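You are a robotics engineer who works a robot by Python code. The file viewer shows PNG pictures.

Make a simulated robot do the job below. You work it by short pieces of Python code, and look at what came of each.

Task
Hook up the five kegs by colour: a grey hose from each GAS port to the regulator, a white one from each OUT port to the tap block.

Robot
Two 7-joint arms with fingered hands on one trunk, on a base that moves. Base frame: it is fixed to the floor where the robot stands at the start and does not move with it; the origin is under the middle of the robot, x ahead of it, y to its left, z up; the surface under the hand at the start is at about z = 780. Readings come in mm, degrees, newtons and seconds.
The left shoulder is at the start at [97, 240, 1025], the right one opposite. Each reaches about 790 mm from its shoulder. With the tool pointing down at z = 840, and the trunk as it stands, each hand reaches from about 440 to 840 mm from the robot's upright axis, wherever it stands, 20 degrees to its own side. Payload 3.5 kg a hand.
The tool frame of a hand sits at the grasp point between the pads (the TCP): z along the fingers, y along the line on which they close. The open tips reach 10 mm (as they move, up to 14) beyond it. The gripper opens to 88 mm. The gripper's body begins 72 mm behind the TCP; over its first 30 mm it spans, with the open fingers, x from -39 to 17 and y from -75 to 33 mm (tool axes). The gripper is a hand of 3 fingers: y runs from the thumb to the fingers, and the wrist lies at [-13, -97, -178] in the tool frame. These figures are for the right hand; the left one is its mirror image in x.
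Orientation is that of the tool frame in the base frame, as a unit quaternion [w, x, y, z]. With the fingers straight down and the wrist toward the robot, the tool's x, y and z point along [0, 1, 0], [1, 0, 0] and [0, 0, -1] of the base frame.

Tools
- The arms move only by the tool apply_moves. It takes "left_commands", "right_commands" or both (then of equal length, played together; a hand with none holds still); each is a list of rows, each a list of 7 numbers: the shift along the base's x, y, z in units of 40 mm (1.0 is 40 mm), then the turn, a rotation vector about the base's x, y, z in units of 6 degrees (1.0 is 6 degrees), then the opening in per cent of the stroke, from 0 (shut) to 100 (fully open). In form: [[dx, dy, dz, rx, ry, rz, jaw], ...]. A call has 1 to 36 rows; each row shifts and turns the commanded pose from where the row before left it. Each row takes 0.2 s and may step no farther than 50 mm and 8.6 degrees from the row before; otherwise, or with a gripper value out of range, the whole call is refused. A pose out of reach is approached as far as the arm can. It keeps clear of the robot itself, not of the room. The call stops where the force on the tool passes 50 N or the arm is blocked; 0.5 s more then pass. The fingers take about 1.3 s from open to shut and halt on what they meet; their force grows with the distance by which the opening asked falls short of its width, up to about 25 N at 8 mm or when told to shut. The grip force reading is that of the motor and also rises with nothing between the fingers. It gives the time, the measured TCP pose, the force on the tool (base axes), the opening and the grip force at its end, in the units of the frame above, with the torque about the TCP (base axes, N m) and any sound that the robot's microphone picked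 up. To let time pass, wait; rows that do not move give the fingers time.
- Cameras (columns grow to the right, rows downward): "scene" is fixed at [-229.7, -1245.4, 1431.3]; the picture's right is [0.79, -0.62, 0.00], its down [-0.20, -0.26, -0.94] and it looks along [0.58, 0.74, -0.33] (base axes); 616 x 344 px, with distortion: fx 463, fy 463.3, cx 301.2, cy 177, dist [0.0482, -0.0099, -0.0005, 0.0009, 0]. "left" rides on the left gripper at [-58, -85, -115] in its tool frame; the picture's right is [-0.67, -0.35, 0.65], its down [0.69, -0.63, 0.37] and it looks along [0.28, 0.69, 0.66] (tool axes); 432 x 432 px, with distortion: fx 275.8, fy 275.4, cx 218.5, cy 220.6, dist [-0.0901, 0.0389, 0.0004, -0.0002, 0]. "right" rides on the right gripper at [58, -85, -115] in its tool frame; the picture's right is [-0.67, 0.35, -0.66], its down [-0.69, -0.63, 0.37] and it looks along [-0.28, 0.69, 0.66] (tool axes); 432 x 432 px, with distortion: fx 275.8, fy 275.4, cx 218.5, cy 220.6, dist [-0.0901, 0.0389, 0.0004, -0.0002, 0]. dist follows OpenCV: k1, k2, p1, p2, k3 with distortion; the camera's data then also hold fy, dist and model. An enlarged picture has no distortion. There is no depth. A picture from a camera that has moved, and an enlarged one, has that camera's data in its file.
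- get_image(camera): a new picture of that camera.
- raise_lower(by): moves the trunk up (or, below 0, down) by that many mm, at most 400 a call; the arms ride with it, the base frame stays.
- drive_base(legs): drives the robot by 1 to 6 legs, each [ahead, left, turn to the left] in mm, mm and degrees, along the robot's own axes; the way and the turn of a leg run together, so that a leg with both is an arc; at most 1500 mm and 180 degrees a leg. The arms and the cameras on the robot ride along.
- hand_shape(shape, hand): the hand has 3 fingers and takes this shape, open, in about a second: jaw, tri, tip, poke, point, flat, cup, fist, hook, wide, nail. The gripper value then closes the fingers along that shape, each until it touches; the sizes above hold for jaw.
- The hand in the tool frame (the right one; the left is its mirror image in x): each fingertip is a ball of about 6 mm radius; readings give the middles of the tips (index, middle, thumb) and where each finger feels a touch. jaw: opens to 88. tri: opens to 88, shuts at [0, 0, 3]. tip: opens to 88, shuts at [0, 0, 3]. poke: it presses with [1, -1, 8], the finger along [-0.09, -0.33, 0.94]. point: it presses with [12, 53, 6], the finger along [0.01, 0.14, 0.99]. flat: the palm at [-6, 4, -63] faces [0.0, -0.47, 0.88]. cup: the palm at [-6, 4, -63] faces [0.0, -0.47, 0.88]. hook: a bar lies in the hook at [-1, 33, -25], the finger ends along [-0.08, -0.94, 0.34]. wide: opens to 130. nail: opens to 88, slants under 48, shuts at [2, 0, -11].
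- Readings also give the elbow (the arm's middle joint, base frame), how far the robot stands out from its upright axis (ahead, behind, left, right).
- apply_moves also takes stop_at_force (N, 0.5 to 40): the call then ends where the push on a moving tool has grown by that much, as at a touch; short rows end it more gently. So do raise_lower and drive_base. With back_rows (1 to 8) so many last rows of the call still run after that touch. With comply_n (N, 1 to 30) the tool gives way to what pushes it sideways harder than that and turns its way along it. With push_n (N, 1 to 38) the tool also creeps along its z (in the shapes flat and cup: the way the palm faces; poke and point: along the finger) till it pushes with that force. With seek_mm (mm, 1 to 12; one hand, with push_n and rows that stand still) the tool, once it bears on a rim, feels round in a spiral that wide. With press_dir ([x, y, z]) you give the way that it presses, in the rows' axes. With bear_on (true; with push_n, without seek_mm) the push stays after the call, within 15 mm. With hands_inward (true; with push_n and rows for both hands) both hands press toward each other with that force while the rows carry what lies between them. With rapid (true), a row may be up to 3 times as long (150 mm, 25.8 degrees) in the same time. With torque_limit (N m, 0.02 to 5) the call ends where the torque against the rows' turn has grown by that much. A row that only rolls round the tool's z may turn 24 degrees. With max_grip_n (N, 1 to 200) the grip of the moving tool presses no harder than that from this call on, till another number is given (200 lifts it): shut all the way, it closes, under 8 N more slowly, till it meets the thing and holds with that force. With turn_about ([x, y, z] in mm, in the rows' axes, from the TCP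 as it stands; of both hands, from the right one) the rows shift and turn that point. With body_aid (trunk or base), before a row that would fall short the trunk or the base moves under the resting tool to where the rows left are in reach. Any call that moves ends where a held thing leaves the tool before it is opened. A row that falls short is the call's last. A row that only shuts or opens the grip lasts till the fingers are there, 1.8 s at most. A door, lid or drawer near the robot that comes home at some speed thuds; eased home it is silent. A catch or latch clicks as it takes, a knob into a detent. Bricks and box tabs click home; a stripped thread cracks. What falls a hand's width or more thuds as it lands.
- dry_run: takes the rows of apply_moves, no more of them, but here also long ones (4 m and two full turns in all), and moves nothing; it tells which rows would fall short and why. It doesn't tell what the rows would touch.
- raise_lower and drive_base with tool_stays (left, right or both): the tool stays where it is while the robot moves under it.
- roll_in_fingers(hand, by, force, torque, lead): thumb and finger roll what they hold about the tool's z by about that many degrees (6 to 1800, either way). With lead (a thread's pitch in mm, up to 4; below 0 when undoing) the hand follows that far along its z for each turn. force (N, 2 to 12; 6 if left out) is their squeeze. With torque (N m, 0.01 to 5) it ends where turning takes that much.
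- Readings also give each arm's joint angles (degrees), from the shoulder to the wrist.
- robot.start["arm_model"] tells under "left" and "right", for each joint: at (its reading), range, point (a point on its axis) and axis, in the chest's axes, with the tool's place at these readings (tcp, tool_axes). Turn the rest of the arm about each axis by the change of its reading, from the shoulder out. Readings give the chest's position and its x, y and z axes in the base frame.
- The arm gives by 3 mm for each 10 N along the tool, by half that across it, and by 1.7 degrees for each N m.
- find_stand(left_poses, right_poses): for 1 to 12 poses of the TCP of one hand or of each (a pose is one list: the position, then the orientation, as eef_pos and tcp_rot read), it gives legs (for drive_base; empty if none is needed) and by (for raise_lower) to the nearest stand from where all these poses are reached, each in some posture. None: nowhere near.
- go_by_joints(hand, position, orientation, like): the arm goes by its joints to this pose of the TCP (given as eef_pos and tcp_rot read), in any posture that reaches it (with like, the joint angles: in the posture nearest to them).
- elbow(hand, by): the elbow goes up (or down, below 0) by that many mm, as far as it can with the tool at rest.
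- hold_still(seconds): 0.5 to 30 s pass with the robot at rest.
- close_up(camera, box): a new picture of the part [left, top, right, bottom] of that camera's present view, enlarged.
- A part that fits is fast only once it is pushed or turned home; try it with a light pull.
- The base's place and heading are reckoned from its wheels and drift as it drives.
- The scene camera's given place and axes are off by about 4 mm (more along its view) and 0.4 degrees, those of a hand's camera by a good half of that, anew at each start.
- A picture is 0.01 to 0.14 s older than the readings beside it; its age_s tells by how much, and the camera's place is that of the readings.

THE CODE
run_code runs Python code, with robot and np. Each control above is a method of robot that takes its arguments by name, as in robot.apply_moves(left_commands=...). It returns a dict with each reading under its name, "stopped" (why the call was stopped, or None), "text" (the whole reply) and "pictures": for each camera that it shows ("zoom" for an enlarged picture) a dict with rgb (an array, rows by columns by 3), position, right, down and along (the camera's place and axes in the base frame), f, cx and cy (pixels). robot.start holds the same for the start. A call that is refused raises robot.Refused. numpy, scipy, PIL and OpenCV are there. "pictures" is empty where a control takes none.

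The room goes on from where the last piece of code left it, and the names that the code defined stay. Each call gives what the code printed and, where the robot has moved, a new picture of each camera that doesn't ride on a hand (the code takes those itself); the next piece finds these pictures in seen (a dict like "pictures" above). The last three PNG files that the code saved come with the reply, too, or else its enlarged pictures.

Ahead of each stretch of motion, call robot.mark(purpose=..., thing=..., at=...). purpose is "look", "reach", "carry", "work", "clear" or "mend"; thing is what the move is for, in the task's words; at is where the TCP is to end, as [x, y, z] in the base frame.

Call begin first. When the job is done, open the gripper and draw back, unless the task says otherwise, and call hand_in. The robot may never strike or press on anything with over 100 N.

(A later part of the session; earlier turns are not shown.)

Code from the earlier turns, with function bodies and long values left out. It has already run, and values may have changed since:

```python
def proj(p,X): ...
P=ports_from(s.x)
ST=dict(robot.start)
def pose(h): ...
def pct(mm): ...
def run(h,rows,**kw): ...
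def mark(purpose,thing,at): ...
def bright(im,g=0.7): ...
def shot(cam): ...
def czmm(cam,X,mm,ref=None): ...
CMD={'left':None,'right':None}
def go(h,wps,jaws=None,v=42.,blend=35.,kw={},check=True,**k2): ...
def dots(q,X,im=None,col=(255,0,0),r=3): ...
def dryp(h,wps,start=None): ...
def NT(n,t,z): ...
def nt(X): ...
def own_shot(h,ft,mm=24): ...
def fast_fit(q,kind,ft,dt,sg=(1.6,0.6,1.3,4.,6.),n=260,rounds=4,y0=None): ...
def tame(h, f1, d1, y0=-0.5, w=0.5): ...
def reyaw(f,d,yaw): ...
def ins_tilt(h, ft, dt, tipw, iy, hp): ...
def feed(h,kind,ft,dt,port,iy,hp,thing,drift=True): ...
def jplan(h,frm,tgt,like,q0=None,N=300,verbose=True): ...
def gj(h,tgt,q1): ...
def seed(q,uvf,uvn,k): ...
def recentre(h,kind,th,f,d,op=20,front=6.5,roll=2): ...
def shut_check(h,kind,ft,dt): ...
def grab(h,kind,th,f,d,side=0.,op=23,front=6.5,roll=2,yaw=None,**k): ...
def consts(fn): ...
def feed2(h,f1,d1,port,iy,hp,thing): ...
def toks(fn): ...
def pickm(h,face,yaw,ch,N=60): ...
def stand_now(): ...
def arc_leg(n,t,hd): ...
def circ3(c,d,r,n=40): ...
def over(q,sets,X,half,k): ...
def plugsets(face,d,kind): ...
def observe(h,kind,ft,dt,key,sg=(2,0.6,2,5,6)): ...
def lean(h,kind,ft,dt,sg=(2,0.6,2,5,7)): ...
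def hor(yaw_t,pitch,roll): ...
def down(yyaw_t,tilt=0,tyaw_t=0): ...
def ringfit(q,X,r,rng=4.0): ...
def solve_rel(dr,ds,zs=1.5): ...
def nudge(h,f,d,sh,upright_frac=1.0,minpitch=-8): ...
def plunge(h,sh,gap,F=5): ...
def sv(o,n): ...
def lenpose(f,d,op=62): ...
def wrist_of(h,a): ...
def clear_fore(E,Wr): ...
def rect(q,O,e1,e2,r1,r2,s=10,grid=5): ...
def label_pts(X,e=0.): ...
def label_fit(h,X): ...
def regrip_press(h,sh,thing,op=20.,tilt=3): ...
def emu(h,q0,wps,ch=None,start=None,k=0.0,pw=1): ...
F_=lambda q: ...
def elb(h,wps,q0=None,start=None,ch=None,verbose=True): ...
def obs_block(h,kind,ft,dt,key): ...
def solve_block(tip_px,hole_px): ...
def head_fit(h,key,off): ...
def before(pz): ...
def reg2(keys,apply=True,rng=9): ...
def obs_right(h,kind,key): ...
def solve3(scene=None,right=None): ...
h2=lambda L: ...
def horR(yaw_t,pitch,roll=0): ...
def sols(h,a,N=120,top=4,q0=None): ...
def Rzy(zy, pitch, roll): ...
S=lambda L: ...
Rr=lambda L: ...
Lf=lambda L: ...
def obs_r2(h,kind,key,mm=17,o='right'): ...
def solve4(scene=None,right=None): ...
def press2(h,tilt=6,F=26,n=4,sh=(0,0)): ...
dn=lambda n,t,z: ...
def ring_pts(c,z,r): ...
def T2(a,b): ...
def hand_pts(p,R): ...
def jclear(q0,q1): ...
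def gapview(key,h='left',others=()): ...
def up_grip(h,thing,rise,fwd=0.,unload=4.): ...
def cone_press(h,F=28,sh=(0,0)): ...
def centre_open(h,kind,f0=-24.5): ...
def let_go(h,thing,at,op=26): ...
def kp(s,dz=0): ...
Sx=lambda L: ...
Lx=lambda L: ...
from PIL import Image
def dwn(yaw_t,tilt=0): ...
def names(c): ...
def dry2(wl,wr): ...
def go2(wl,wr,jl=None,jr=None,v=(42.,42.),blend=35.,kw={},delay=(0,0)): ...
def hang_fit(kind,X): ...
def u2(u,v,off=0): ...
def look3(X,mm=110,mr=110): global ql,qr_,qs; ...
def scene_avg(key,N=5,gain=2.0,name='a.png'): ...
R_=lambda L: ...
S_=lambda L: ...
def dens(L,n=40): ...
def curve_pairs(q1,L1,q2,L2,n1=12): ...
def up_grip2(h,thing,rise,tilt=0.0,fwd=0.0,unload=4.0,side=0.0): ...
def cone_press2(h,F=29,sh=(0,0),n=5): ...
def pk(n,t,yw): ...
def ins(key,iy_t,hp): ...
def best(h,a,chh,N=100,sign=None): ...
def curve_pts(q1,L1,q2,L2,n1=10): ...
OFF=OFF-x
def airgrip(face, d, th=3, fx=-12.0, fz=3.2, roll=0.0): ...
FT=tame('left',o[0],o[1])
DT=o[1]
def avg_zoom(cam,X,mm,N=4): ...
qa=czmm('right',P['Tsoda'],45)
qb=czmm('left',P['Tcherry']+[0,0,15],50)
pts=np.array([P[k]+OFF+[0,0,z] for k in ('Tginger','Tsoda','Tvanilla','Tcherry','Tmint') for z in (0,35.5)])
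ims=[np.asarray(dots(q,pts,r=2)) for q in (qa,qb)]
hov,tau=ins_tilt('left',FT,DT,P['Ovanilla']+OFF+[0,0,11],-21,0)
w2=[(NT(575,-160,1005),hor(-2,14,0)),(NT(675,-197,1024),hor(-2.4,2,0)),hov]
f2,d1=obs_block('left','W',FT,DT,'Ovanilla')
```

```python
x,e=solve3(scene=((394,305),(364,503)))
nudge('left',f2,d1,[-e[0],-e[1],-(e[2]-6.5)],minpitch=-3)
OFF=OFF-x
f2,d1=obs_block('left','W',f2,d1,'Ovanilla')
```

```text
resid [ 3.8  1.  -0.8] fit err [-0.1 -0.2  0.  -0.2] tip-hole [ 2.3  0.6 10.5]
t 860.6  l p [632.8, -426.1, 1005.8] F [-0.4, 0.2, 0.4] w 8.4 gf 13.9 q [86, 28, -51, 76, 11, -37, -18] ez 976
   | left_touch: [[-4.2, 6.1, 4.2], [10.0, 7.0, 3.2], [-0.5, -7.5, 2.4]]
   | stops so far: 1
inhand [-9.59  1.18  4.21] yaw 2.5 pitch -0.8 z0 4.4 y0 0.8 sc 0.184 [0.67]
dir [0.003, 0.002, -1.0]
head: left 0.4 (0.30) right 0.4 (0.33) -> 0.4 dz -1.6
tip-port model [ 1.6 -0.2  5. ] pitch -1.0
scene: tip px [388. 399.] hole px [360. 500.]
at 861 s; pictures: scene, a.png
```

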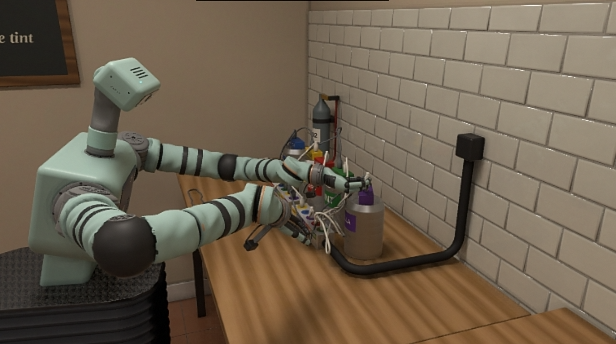

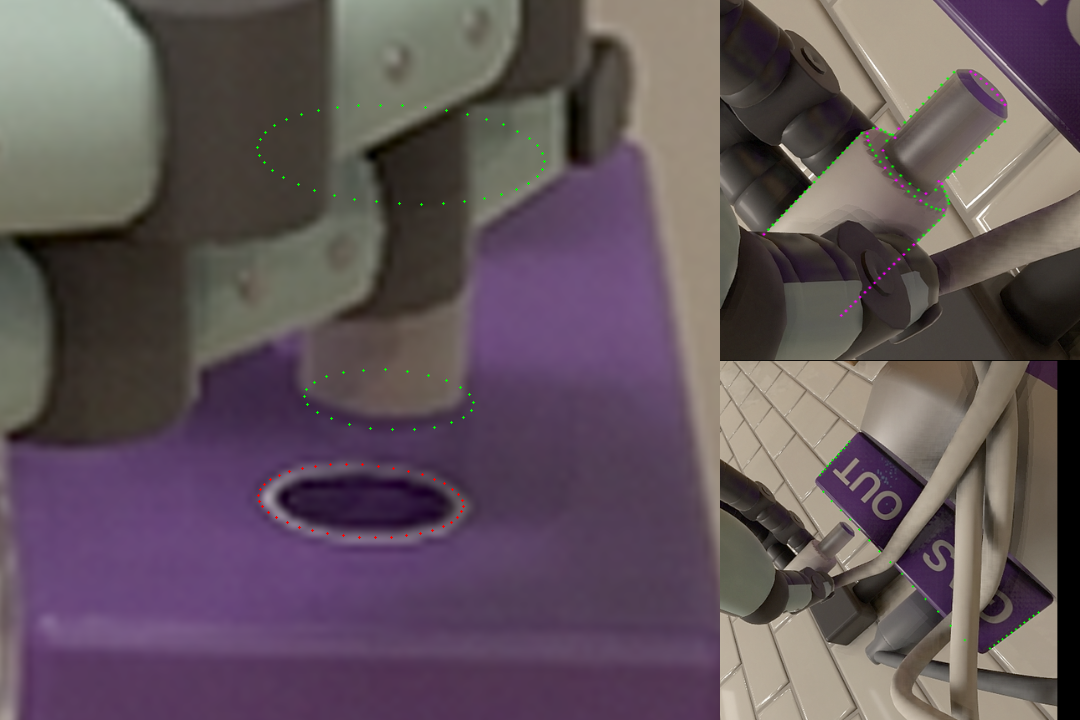

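```python
x,e=solve3(scene=((382,391),(364,503)))
print(toks(plunge)); print(toks(press2)); print(toks(gapview))
mark('work','white hose plug into the vanilla OUT port',pose('left')[0]-[0,0,20])
r=plunge('left',-e[:2],e[2],F=4)
```

```text
resid [-0.7  0.1  1.1] fit err [-0.1 -0.5  0.1 -0.4] tip-hole [ 0.9 -0.1  6.1]
pose + NULL h CALL 0 BINARY_SUBSCR 2 BINARY_SUBSCR z0 sh 0 BINARY_SUBSCR 40 / sh 1 BINARY_SUBSCR 40 / max + NULL gap 2.5 - 0 CALL UNARY_NEGATIVE 40 / 0 0 0 0 BUILD_LIST BUILD_LIST (0, 0, -0.0625, 0, 0, 0, 0) LIST_EXTEND BUILD_LIST BUILD_LIST (0, 0, -0.0675, 0, 0, 0, 0) LIST_EXTEND BUILD_LIST 4 * + rows run + NULL h, rows F ('stop_at_force',) CALL_KW r None CMD h STORE_SUBSCR z0 pose + NULL h CALL 0 BINARY_SUBSCR 2 BINARY_SUBSCR - gap - d print + NULL 'depth %.1f' d % CALL d RETURN_VALUE
pose + NULL h CALL UNPACK_SEQUENCE p, R unit + NULL np cross + NULL|self UP R None None BUILD_SLICE 2 BUILD_TUPLE BINARY_SUBSCR CALL CALL ax sh 0 BINARY_SUBSCR 3 / 40 / sh 1 BINARY_SUBSCR 3 / 40 / -0.0375 BUILD_LIST ax, tilt * 3 / 6 / tolist + NULL|self CALL LIST_EXTEND 0 LIST_APPEND BUILD_LIST 3 * BUILD_LIST (0, 0, 0, 0, 0, 0, 0) LIST_EXTEND BUILD_LIST n * + rows run + NULL h, rows F BUILD_LIST (0, 0, -1) LIST_EXTEND 25 ('push_n', 'press_dir', 'max_grip_n') CALL_KW r None CMD h STORE_SUBSCR 'snap' r 'text' BINARY_SUBSCR CONTAINS_OP RETURN_VALUE
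P key BINARY_SUBSCR X czmm + NULL 'scene' X BUILD_LIST (0, 0, 22) LIST_EXTEND + 22 CALL qs BUILD_LIST ss ((0, (255, 0, 0)), (7, (0, 255, 0))) GET_ITER to L2 UNPACK_SEQUENCE hgt, col ss append + NULL|self circ3 + NULL X 0 0 hgt 35.5 + BUILD_LIST + UP 4.3 CALL col BUILD_TUPLE CALL to L1 END_FOR over + NULL qs, ss X BUILD_LIST (0, 0, 26) LIST_EXTEND + 70 4 CALL im np asarray + NULL|self im CALL astype + NULL|self np uint8 CALL bright + NULL czmm + NULL h, X BUILD_LIST (0, 0, 15) LIST_EXTEND + 30 CALL 'rgb' BINARY_SUBSCR CALL BUILD_LIST ims others GET_ITER to L4 o, ims append + NULL|self bright + NULL czmm + NULL o, X BUILD_LIST (0, 0, 15) LIST_EXTEND + 30 CALL 'rgb' BINARY_SUBSCR CALL CALL to L3 END_FOR montage + NULL ims 'a.png' 1.2 CALL None
t 862.4 stopped in row 6 (left hand): the force on the tool changed by as much as was asked; the commanded pose now lies on the row's line, as far along as the tool got l p [630.8, -426.9, 995.9] F [-0.3, -0.7, 1.2] w 8.3 gf 14.1 q [84, 28, -51, 75, 9, -36, -18] ez 965
   | left_touch: [[-4.2, 8.0, 5.0], [10.1, 8.4, 3.4], [1.3, -6.6, 2.6]]
   | stops so far: 1
depth 3.8
at 862 s; pictures: scene
```

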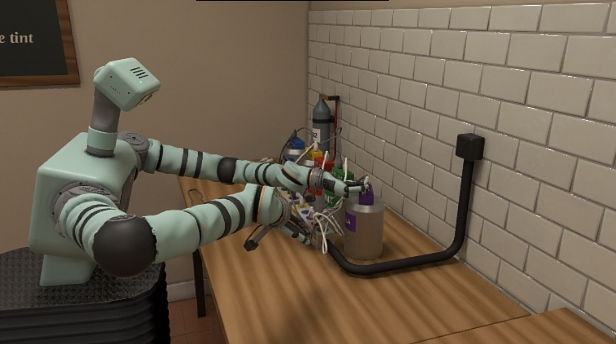

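```python
f3,d3=obs_block('left','W',f2,d1,'Ovanilla')
qq=shot('left'); Image.fromarray(bright(qq['rgb'])).resize((864,864),Image.LANCZOS).save('b.png')
```

```text
inhand [-9.16  0.14  4.47] yaw 0.1 pitch 0.2 z0 4.4 y0 0.1 sc 0.186 [0.6]
dir [0.036, 0.036, -0.999]
head: left 0.6 (0.34) right 0.6 (0.33) -> 0.6 dz 0.2
tip-port model [ 1.  -0.1 -4.2] pitch -1.0
scene: tip px [371. 553.] hole px [360. 500.]
at 862 s; pictures: a.png, b.png
```

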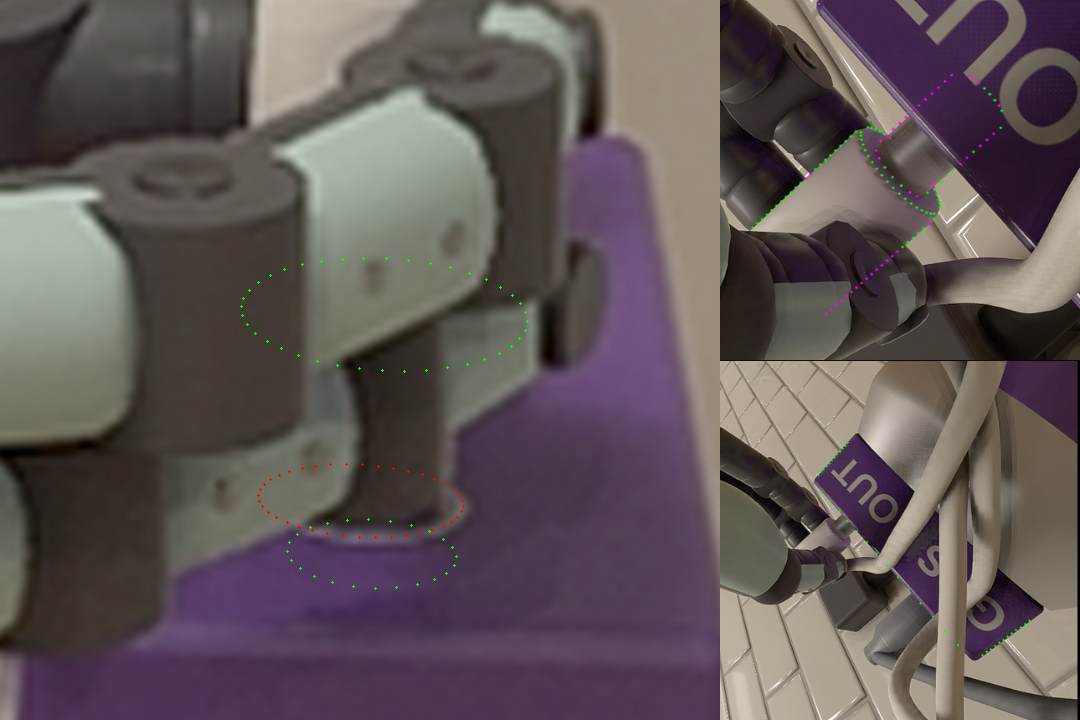

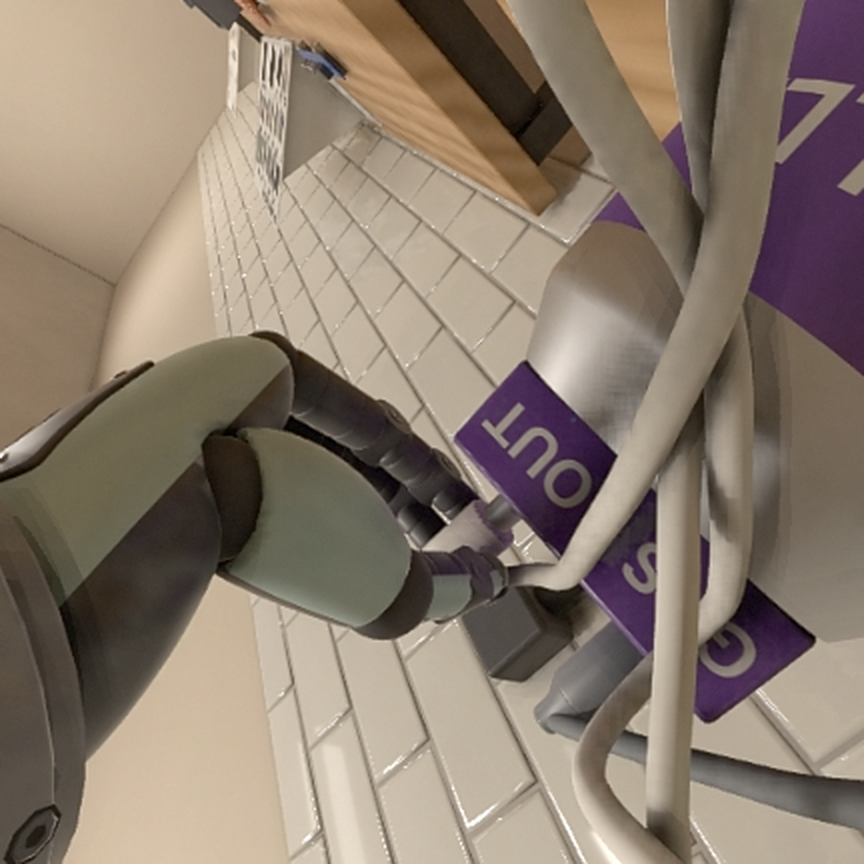

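```python
z0=pose('left')[0][2]
s=press2('left',tilt=1.5,F=14,n=3,sh=(-0.8,0.2))
print(s, z0-pose('left')[0][2])
gapview('Ovanilla')
print(toks(up_grip2)); print(toks(cone_press2)); print(toks(let_go))
```

```text
t 863.7  l p [628.3, -427.4, 992.3] F [0.8, -2.2, 14.4] w 6.5 gf 25.0 q [84, 27, -51, 75, 9, -36, -18] ez 964
   | left_touch: [[-4.2, 6.3, 3.0], [11.1, 9.5, 3.2], [3.0, -6.4, 1.5]]
   | stops so far: 1
False 3.6000000000000227
pose + NULL h CALL UNPACK_SEQUENCE p, R unit + NULL np r_ R None 2 BUILD_SLICE 2 BUILD_TUPLE BINARY_SUBSCR 0 BUILD_TUPLE BINARY_SUBSCR CALL fwd * unit + NULL np r_ R None 2 BUILD_SLICE 1 BUILD_TUPLE BINARY_SUBSCR 0 BUILD_TUPLE BINARY_SUBSCR CALL side * + b unit + NULL np cross + NULL|self UP R None None BUILD_SLICE 2 BUILD_TUPLE BINARY_SUBSCR CALL CALL tilt * 3 / 6 / ax mark + NULL 'work' thing, p 0 0 rise BUILD_LIST + CALL run + NULL h 0 0 unload 2 / 40 / 0 0 0 pct + NULL 19 CALL BUILD_LIST 0 0 unload 2 / 40 / 0 0 0 pct + NULL 21 CALL BUILD_LIST BUILD_LIST b 0 BINARY_SUBSCR 120 / b 1 BINARY_SUBSCR 120 / rise 120 / BUILD_LIST ax tolist + NULL|self CALL LIST_EXTEND pct + NULL 21 CALL LIST_APPEND BUILD_LIST 3 * + CALL None CMD h STORE_SUBSCR print + NULL 'rose' pose + NULL h CALL 0 BINARY_SUBSCR p - round + NULL|self 1 CALL 'pitch %.1f' np degrees + NULL|self np arcsin + NULL|self pose + NULL h CALL 1 BINARY_SUBSCR (2, 2) BINARY_SUBSCR UNARY_NEGATIVE CALL CALL % CALL None
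run + NULL h, sh 0 BINARY_SUBSCR 80 / sh 1 BINARY_SUBSCR 80 / 0 0 0 0 0 BUILD_LIST BUILD_LIST 25 ('max_grip_n',) CALL_KW ST h '_grip_force' + BINARY_SUBSCR 15 bool(<) to L1 run + NULL h BUILD_LIST (0, 0, 0, 0, 0, 0, 0) LIST_EXTEND BUILD_LIST 25 ('max_grip_n',) CALL_KW sh 0 BINARY_SUBSCR 240 / sh 1 BINARY_SUBSCR 240 / -0.0375 0 0 0 0 BUILD_LIST BUILD_LIST 3 * BUILD_LIST (0, 0, 0, 0, 0, 0, 0) LIST_EXTEND BUILD_LIST n * + rows run + NULL h, rows F BUILD_LIST (0, 0, -1) LIST_EXTEND 25 ('push_n', 'press_dir', 'max_grip_n') CALL_KW r None CMD h STORE_SUBSCR 'snap' r 'text' BINARY_SUBSCR CONTAINS_OP RETURN_VALUE
mark + NULL 'clear' thing, at CALL run + NULL h 0 0 0.075 0 0 0 pct + NULL 14 CALL BUILD_LIST 0 0 0.1 0 0 0 pct + NULL 22 CALL BUILD_LIST 0 0 0.125 0 0 0 pct + NULL op CALL BUILD_LIST 0 0 0.05 0 0 0 pct + NULL op CALL BUILD_LIST BUILD_LIST CALL None CMD h STORE_SUBSCR None
at 864 s; pictures: scene, a.png
```

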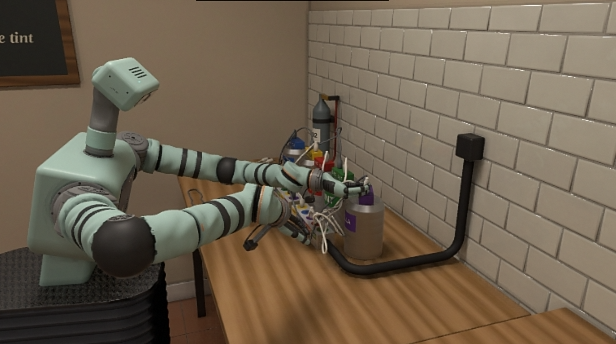

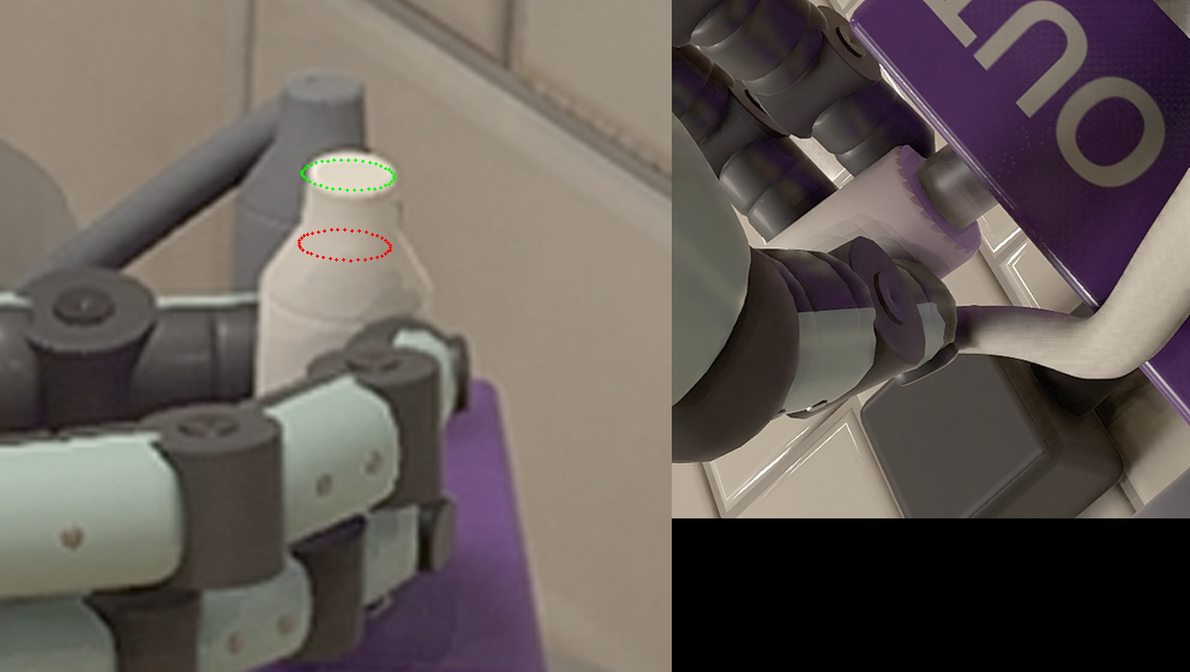

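```python
up_grip2('left','white hose plug into the vanilla OUT port',18,tilt=2.0,fwd=2.5)
run('left',[[0,0,0.04,0,0,0,pct(18)]]); CMD['left']=None
gapview('Ovanilla')
```

```text
t 865.2  l p [633.4, -425.3, 1008.4] F [0.3, 1.1, -0.8] w 22.4 gf 0.1 q [88, 29, -52, 75, 18, -39, -19] ez 983
   | stops so far: 1
rose [ 5.1  2.1 16.1] pitch 2.3
t 865.9  l p [633.1, -427.0, 1010.4] F [0.3, 0.2, 1.0] w 18.0 gf 0.0 q [88, 30, -52, 75, 18, -38, -20] ez 986
   | stops so far: 1
at 866 s; pictures: scene, a.png
```

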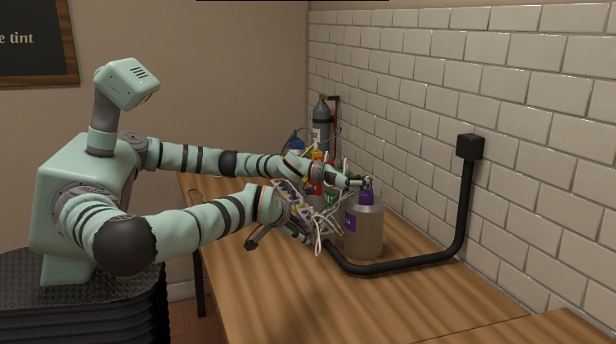

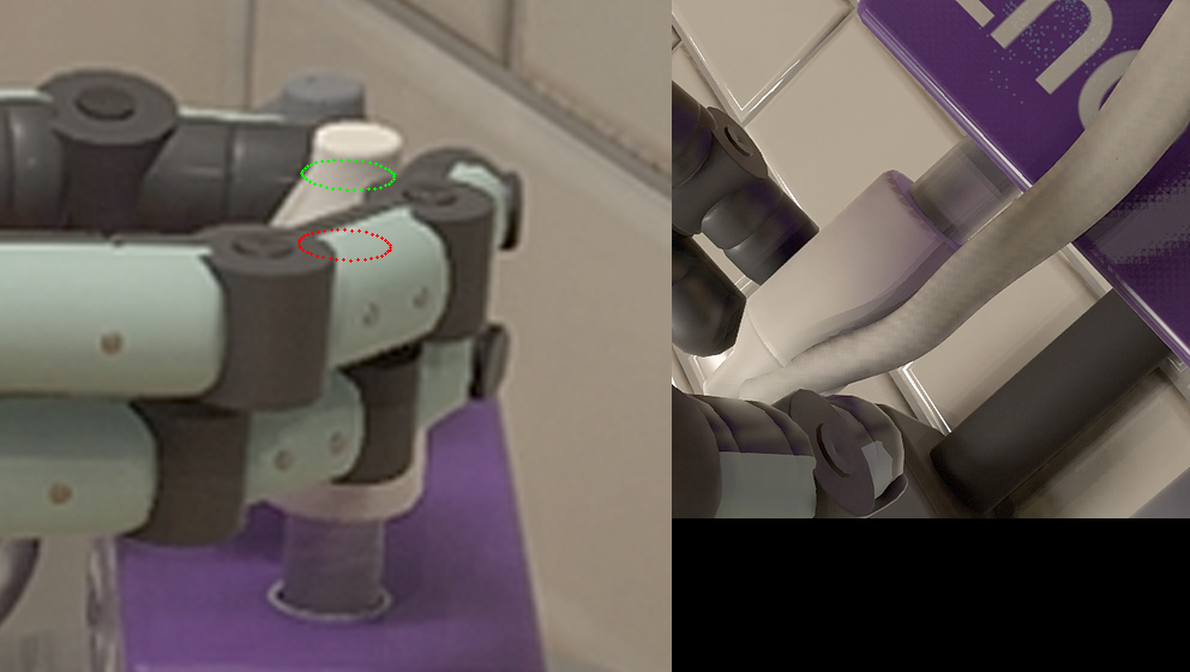

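```python
s=cone_press2('left',F=29,sh=(-1.0,0.3))
print(s)
gapview('Ovanilla')
```

```text
t 867.0  l p [633.2, -425.9, 1010.1] F [1.8, 1.9, -0.3] w 4.8 gf 24.8 q [88, 30, -52, 76, 18, -39, -20] ez 987
   | left_touch: [[-1.4, 8.4, 2.5], [7.8, 4.8, 3.1], [0.4, -5.9, 2.7]]
   | stops so far: 1
t 869.0  l p [630.8, -426.2, 998.8] F [1.8, -2.1, 26.8] w 4.3 gf 25.1 q [86, 28, -52, 74, 14, -37, -19] ez 973
   | left_touch: [[-2.7, 7.8, 3.6], [7.5, 6.8, 4.4], [4.5, -6.6, 2.6]]
   | stops so far: 1
False
at 869 s; pictures: scene, a.png
```

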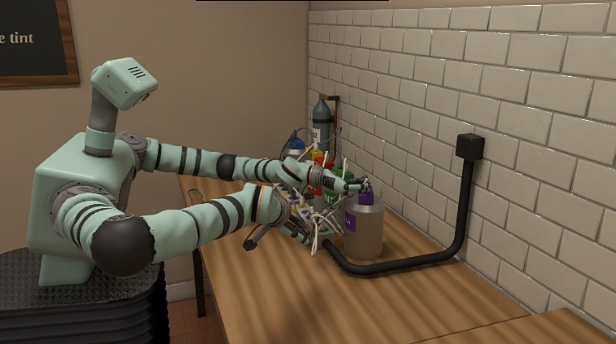

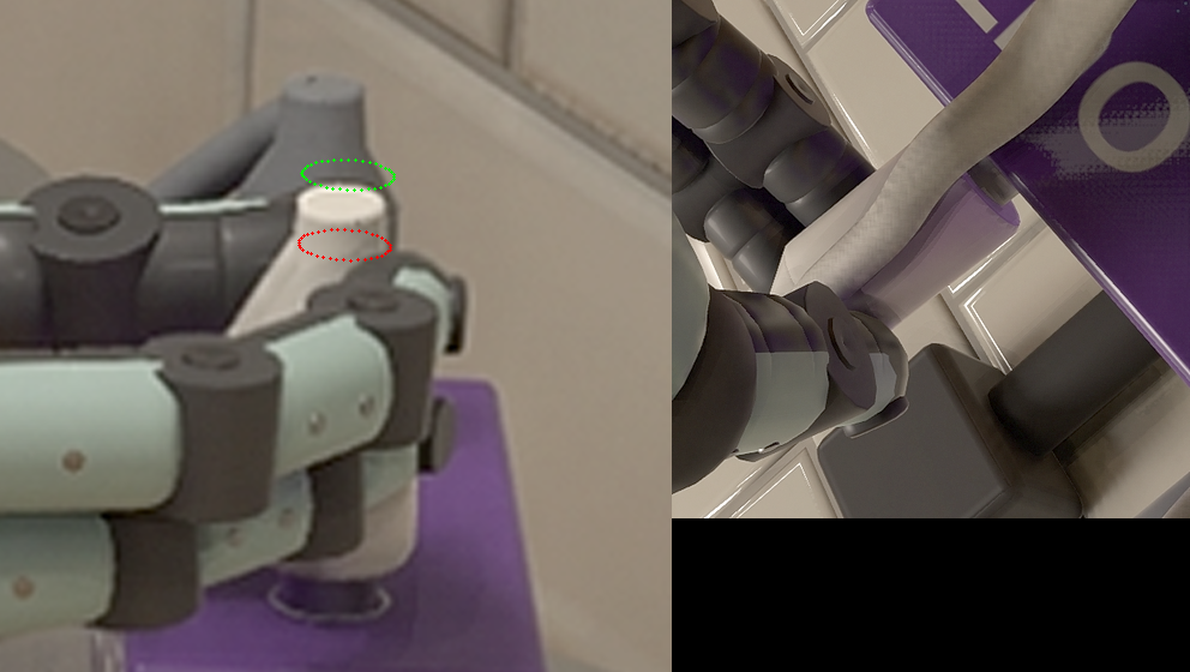

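```python
s=press2('left',tilt=4,F=31,n=4,sh=(0,0))
print(s)
gapview('Ovanilla')
```

```text
t 870.7  l p [630.4, -426.3, 990.6] F [2.9, -2.0, 26.0] w 4.1 gf 25.0 q [87, 29, -53, 74, 20, -38, -19] ez 979
   | left_touch: [[-3.2, 7.4, 2.5], [8.7, 8.2, 4.2], [10.9, -7.2, 2.0]]
   | stops so far: 1
False
at 871 s; pictures: scene, a.png
```

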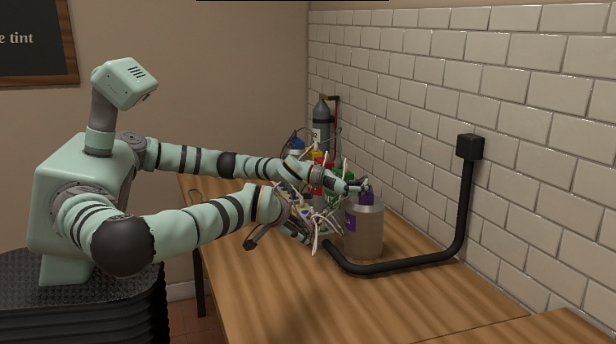

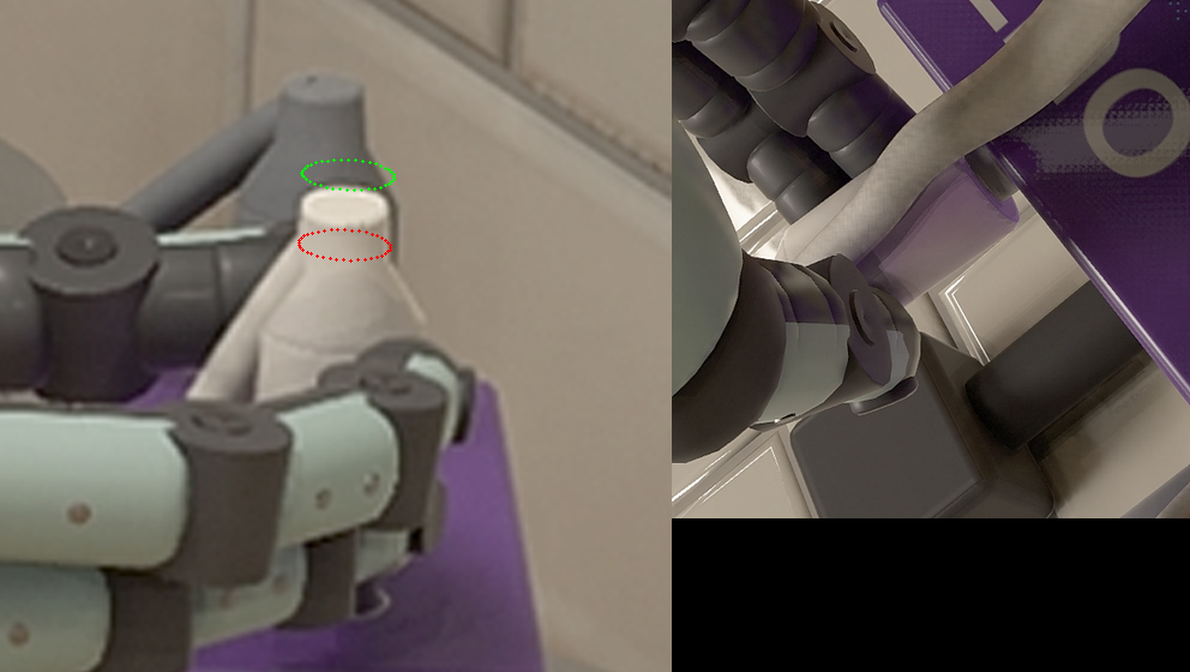

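```python
up_grip2('left','white hose plug into the vanilla OUT port',22,tilt=-2.0,fwd=0.0,unload=7.0)
gapview('Ovanilla')
```

```text
t 872.9  l p [632.5, -426.6, 1006.2] F [-1.0, 0.7, 0.5] w 21.4 gf 0.1 q [88, 30, -53, 75, 22, -40, -20] ez 991
   | stops so far: 1
rose [ 2.1 -0.3 15.6] pitch 4.7
at 873 s; pictures: scene, a.png
```

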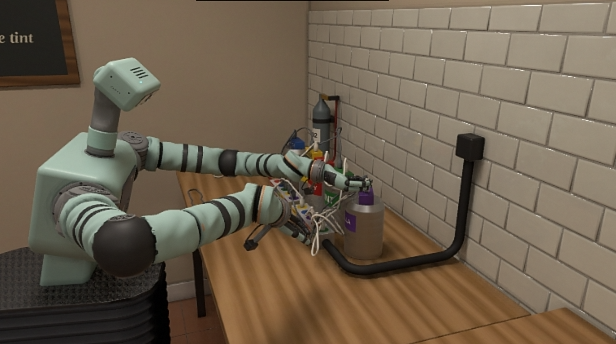

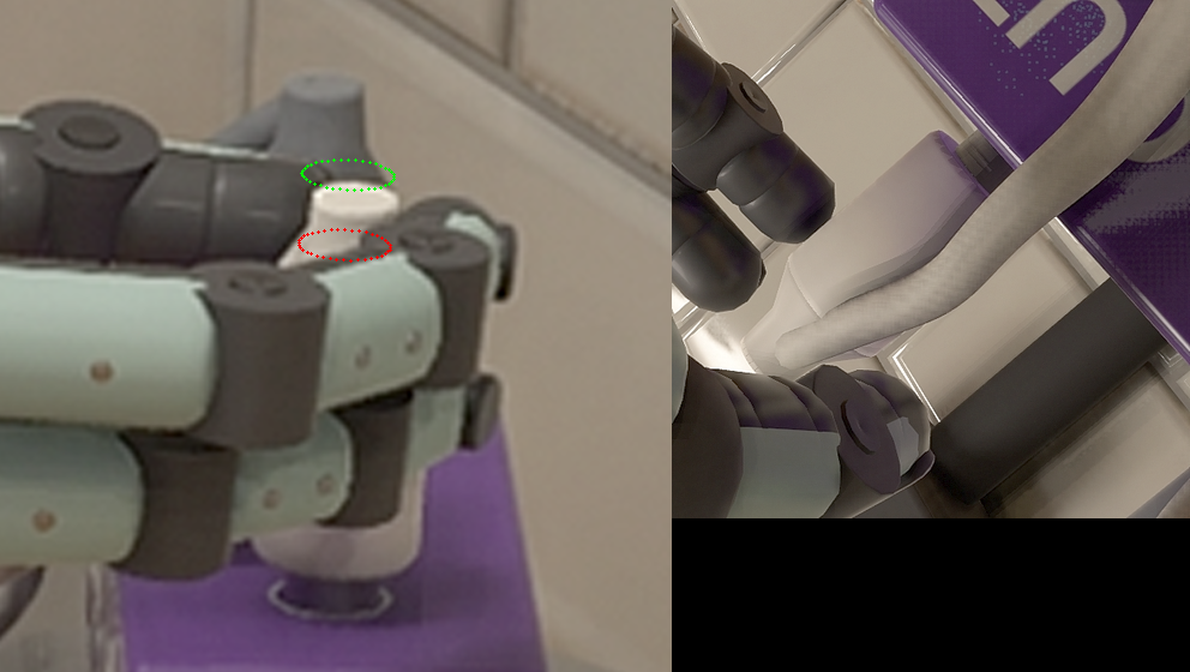

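```python
s=cone_press2('left',F=31,sh=(-1.2,0.4))
print(s)
gapview('Ovanilla')
```

```text
t 874.6  l p [631.8, -427.4, 1007.1] F [0.0, 1.9, 0.8] w 5.9 gf 18.0 q [88, 30, -53, 76, 22, -40, -20] ez 987
   | left_touch: [[-4.2, 7.6, 3.5], [7.5, 3.7, 2.6], [-1.4, -6.1, 3.0]]
   | stops so far: 1
t 876.3  l p [629.9, -425.1, 996.4] F [2.0, -2.4, 26.6] w 3.1 gf 25.4 q [86, 29, -52, 75, 18, -38, -19] ez 979
   | left_touch: [[-5.5, 6.5, 2.6], [8.9, 5.7, 4.0], [6.4, -6.7, 2.0]]
   | stops so far: 1
False
at 876 s; pictures: scene, a.png
```

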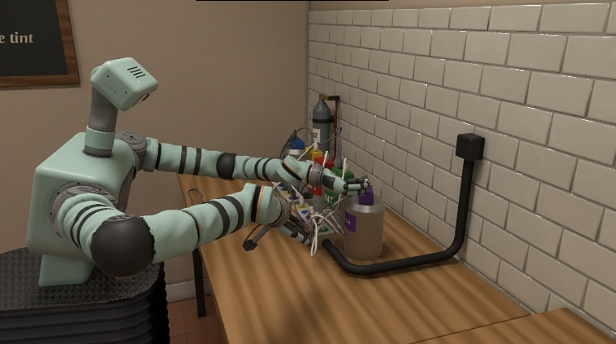

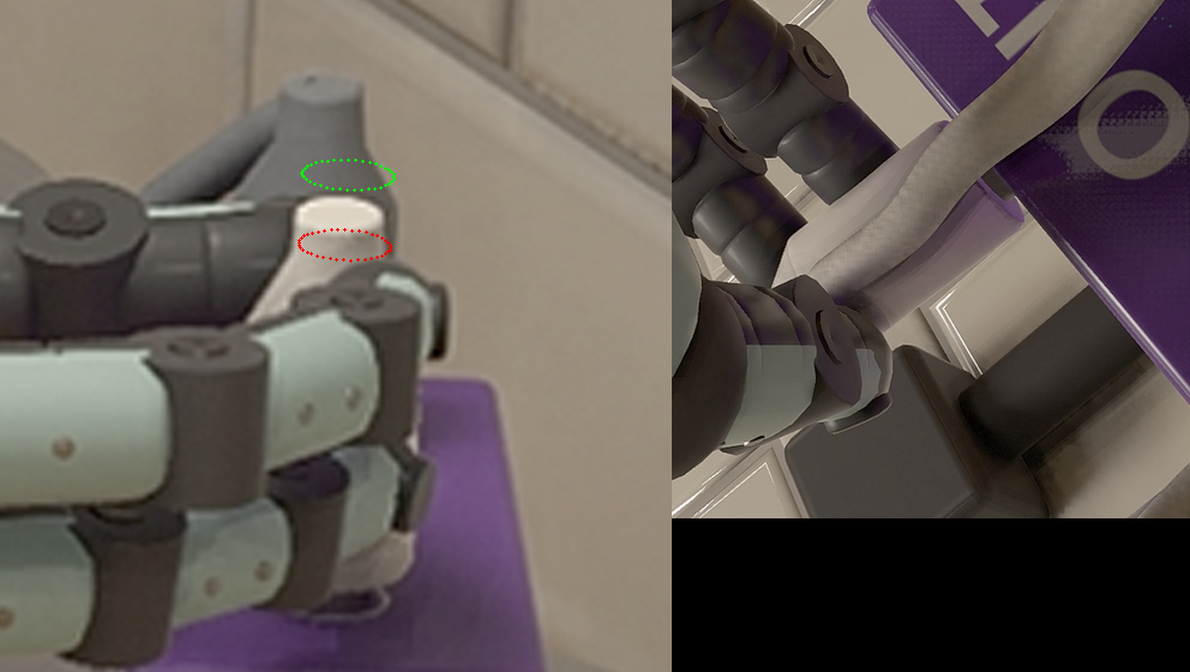

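```python
s=press2('left',tilt=1.5,F=36,n=5,sh=(0.8,-0.3))
print(s)
gapview('Ovanilla')
```

```text
t 878.2  l p [628.8, -426.6, 989.0] F [0.2, -2.9, 31.8] w 2.9 gf 25.1 q [86, 28, -52, 74, 18, -37, -19] ez 975
   | left_touch: [[-6.2, 6.7, 4.0], [10.0, 5.8, 3.8], [15.4, -8.3, 0.8]]
   | stops so far: 1
False
at 878 s; pictures: scene, a.png
```

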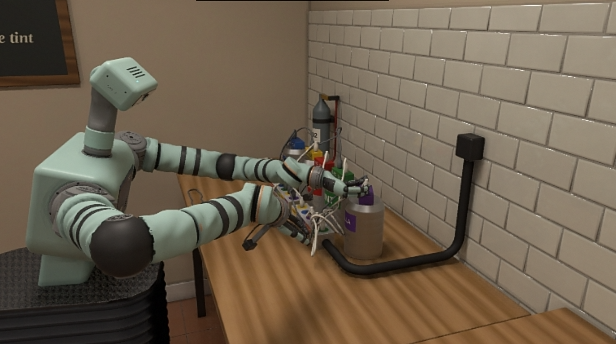

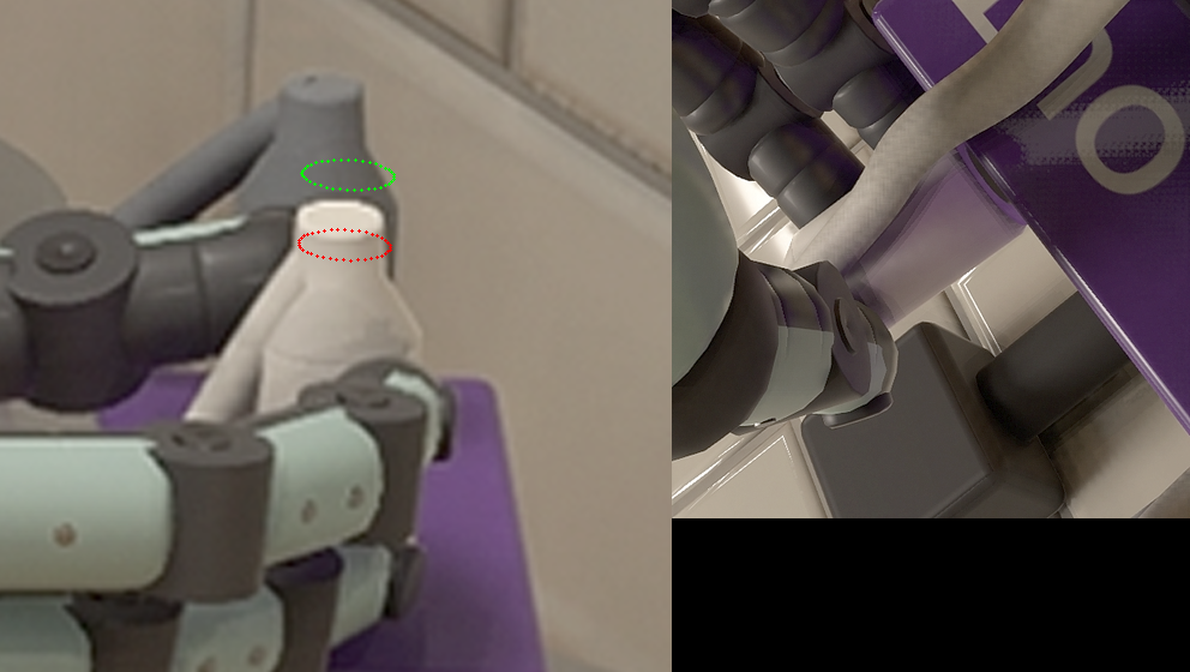

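```python
p,R=pose('left')
mark('work','white hose plug into the vanilla OUT port',[634.6,-420.5,1022])
run('left',[[0,0,0.12,0,0,0,pct(19)],[0,0,0.12,0,0,0,pct(22)]]); CMD['left']=None
p,R=pose('left'); print(p, np.degrees(np.arcsin(-R[2,2])))
go('left',[(np.array([632.5,-426.5,1027.0]),R),(np.array([634.6,-420.5,1031.0]),R)],jaws=[pct(22),pct(12)],v=18,blend=4)
run('left',[[0,0,0,0,0,0,0]],max_grip_n=10); 
gapview('Ovanilla')
print([k for k in ST.keys()])
```

```text
t 879.0  l p [632.3, -425.6, 984.8] F [-0.1, 1.6, 1.5] w 23.1 gf 0.0 q [86, 29, -53, 75, 20, -39, -19] ez 977
   | left_touch: [[-8.9, 16.8, 1.9], -, -]
   | stops so far: 1
[ 632.3 -425.6  984.8] 5.99796083246632
t 880.4  l p [635.2, -420.8, 1030.1] F [0.0, -0.6, -0.6] w 14.8 gf 9.0 q [91, 32, -53, 76, 29, -42, -22] ez 1008
   | stops so far: 1
   err [ 0.6 -0.3 -0.9] ang 0.00 rows 4
t 881.5  l p [635.6, -420.2, 1029.1] F [0.1, -0.5, 0.6] w 0.1 gf 9.8 q [91, 32, -53, 76, 29, -42, -22] ez 1008
   | stops so far: 1
['stopped', 'text', 't', 'left_eef_pos', 'left_tcp_rot', 'left_force', 'left_ft_torque', 'left_grip_width', 'left_grip_force', 'left_shape', 'left_fingertips', 'left_joint angles', 'left_elbow', 'right_eef_pos', 'right_tcp_rot', 'right_force', 'right_ft_torque', 'right_grip_width', 'right_grip_force', 'right_shape', 'right_fingertips', 'right_joint angles', 'right_elbow', 'trunk travel left (down, up)', 'robot x, y, heading', 'stands out', 'chest position', 'chest axes', 'pictures', 'arm_model', 'left hand out of reach, approached as far as the arm can', "left joints allow a turn about the tool's z of", 'left_mean force', 'left_touch', 'right_mean force', 'stopped in row 4 (left hand)', 'stopped in row 6 (left hand)', 'stopped in row 15 (left hand)', 'the left tool went since the first touch', 'stopped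 in row 2 (left hand)', 'heard', 'stopped in row 5 (left hand)', 'stopped in row 23 (left hand)', 'the left forearm leant on something, up to 14 N', 'stops so far', 'stopped in row 18 (left hand)', 'stopped in row 1 (left hand)', "right joints allow a turn about the tool's z of", 'right_touch', 'stopped in row 7 (right hand)']
at 882 s; pictures: scene, a.png
```

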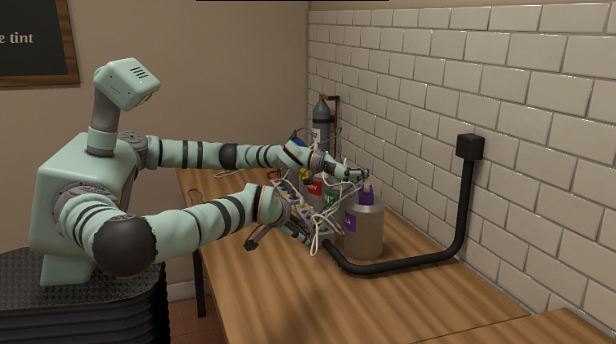

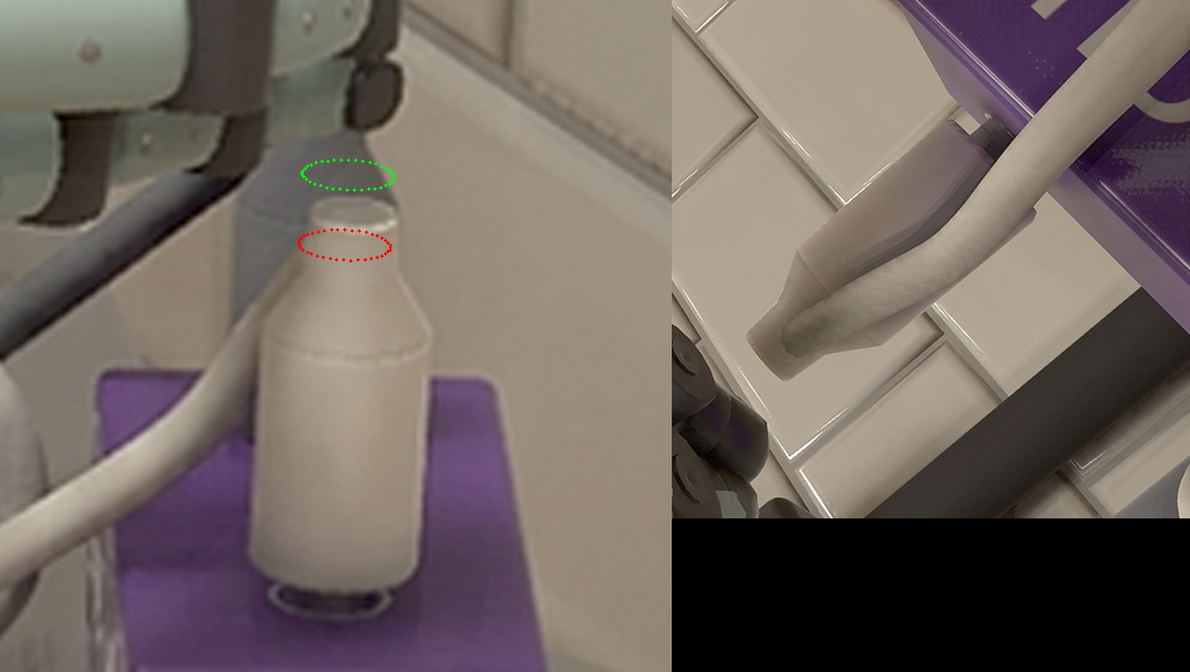

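```python
p,R=pose('left')
print(ST['left_fingertips'])
ql=czmm('left',p+[0,0,-14],28)
axis=np.array([634,-427.7,1012.8])
ft_=np.array(ST['left_fingertips'],float)
pts=[axis]+[ (p+R@f if np.abs(f).max()<100 else f) for f in ft_]
print(np.round(pts,1), R.T@(axis-p))
im=np.asarray(dots(ql,np.array(pts),r=2))
Image.fromarray(bright(im)).resize((864,864),Image.LANCZOS).save('b.png')
print(proj(ql,np.array([axis,axis+R[:,1],axis+R[:,2],axis+[0,0,1]]))*2)
```

```text
[[-3.8, 1.1, 2.6], [8.4, 0.8, 2.8], [0.0, -5.3, 1.9]]
[[ 634.  -427.7 1012.8]
 [ 637.3 -421.8 1025. ]
 [ 638.6 -422.6 1037.1]
 [ 639.3 -415.9 1029.1]] [-15.73   8.31   2.85]
[[421.56 338.73]
 [415.44 328.66]
 [429.99 343.2 ]
 [410.78 348.2 ]]
at 885 s; pictures: b.png
```

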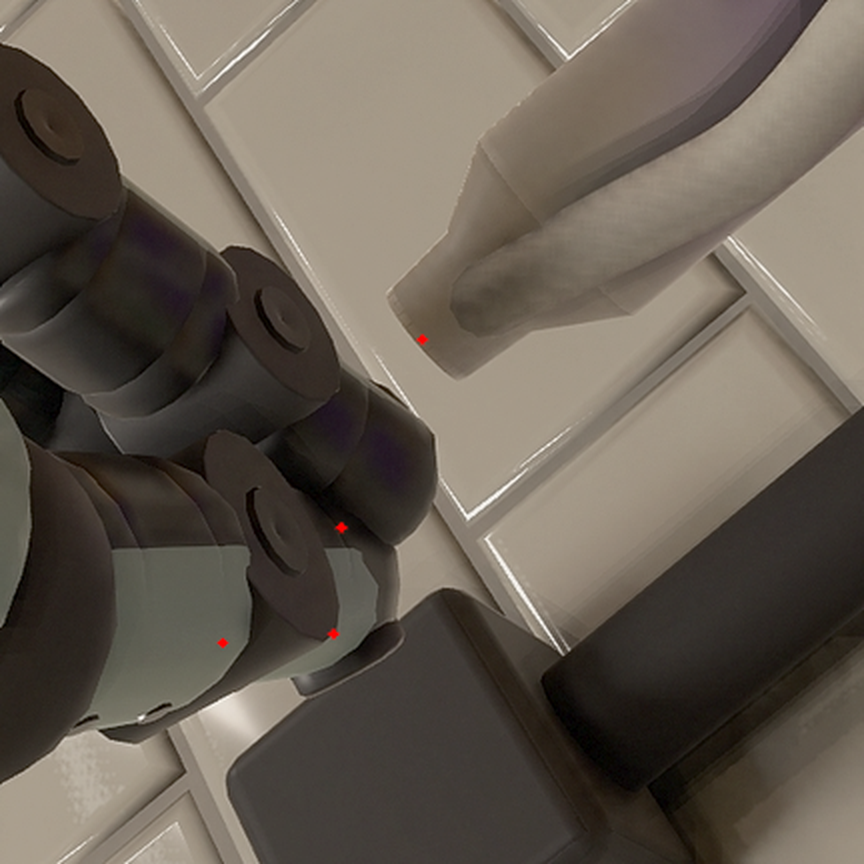

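```python
sh=0.8*R[:,1]+6.85*R[:,2]; sh[2]=-3.0
run('left',[[*(sh/40),0,0,0,0]],max_grip_n=10); CMD['left']=None
rows=[[0,0,-0.04,0,0,0,0]]*2+[[0,0,0,0,0,0,0]]*7
r=run('left',rows,push_n=36,press_dir=[0,0,-1]); CMD['left']=None
print('snap' in r['text'], r.get('heard'))
gapview('Ovanilla')
```

```text
t 887.4  l p [641.3, -423.3, 1026.6] F [-0.5, 0.0, -1.0] w 0.1 gf 10.0 q [92, 31, -54, 74, 28, -40, -22] ez 1009
   | stops so far: 1
t 889.5  l p [638.2, -425.1, 1013.6] F [2.7, -1.4, 36.7] w 0.1 gf 10.4 q [90, 30, -53, 72, 24, -37, -22] ez 997
   | left_touch: [[-4.4, 0.8, -1.3], -, -]
   | heard: snap
   | stops so far: 1
True snap
at 890 s; pictures: scene, a.png
```

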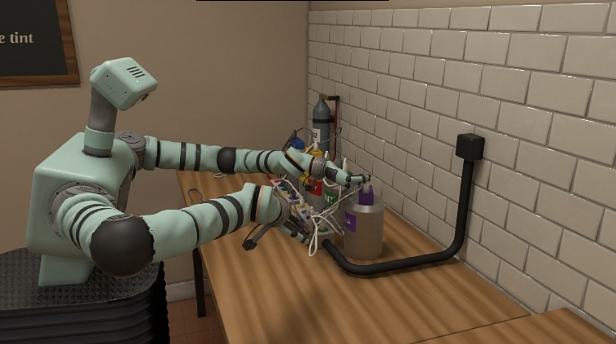

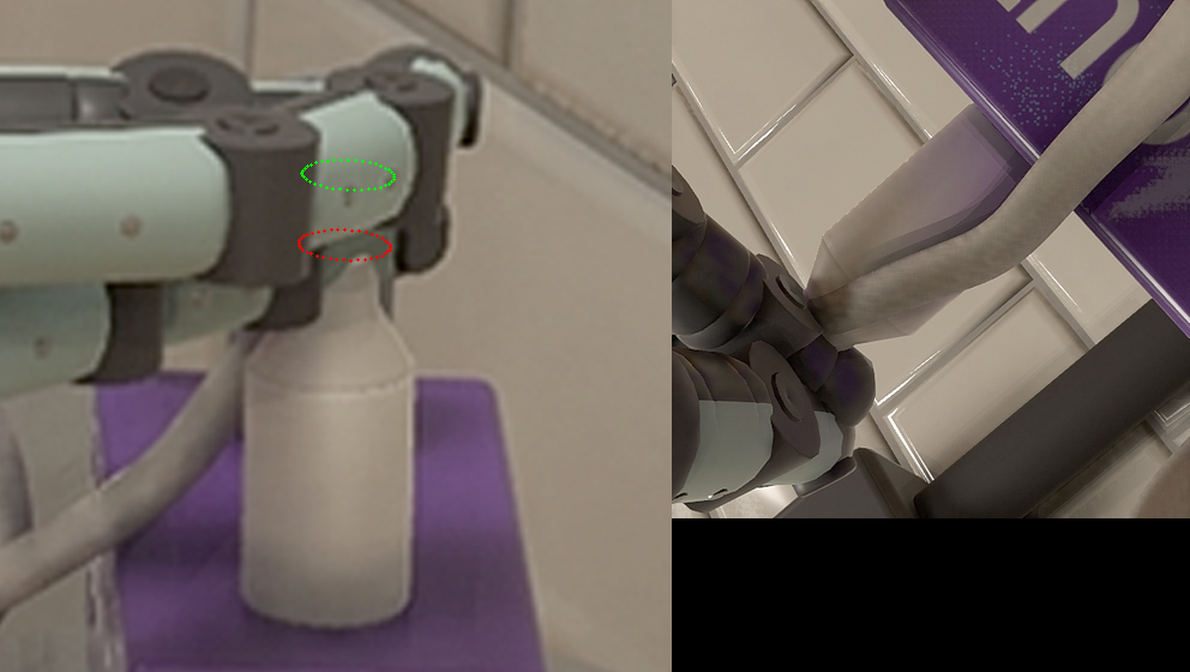

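```python
look3(NT(650,-110,950),130,160)
p,R=pose('left'); print(nt(p+R@np.array([-58,-85,-115.])))
```

```text
[ 624.58 -107.39  969.62]
at 893 s; pictures: a.png, b.png
```

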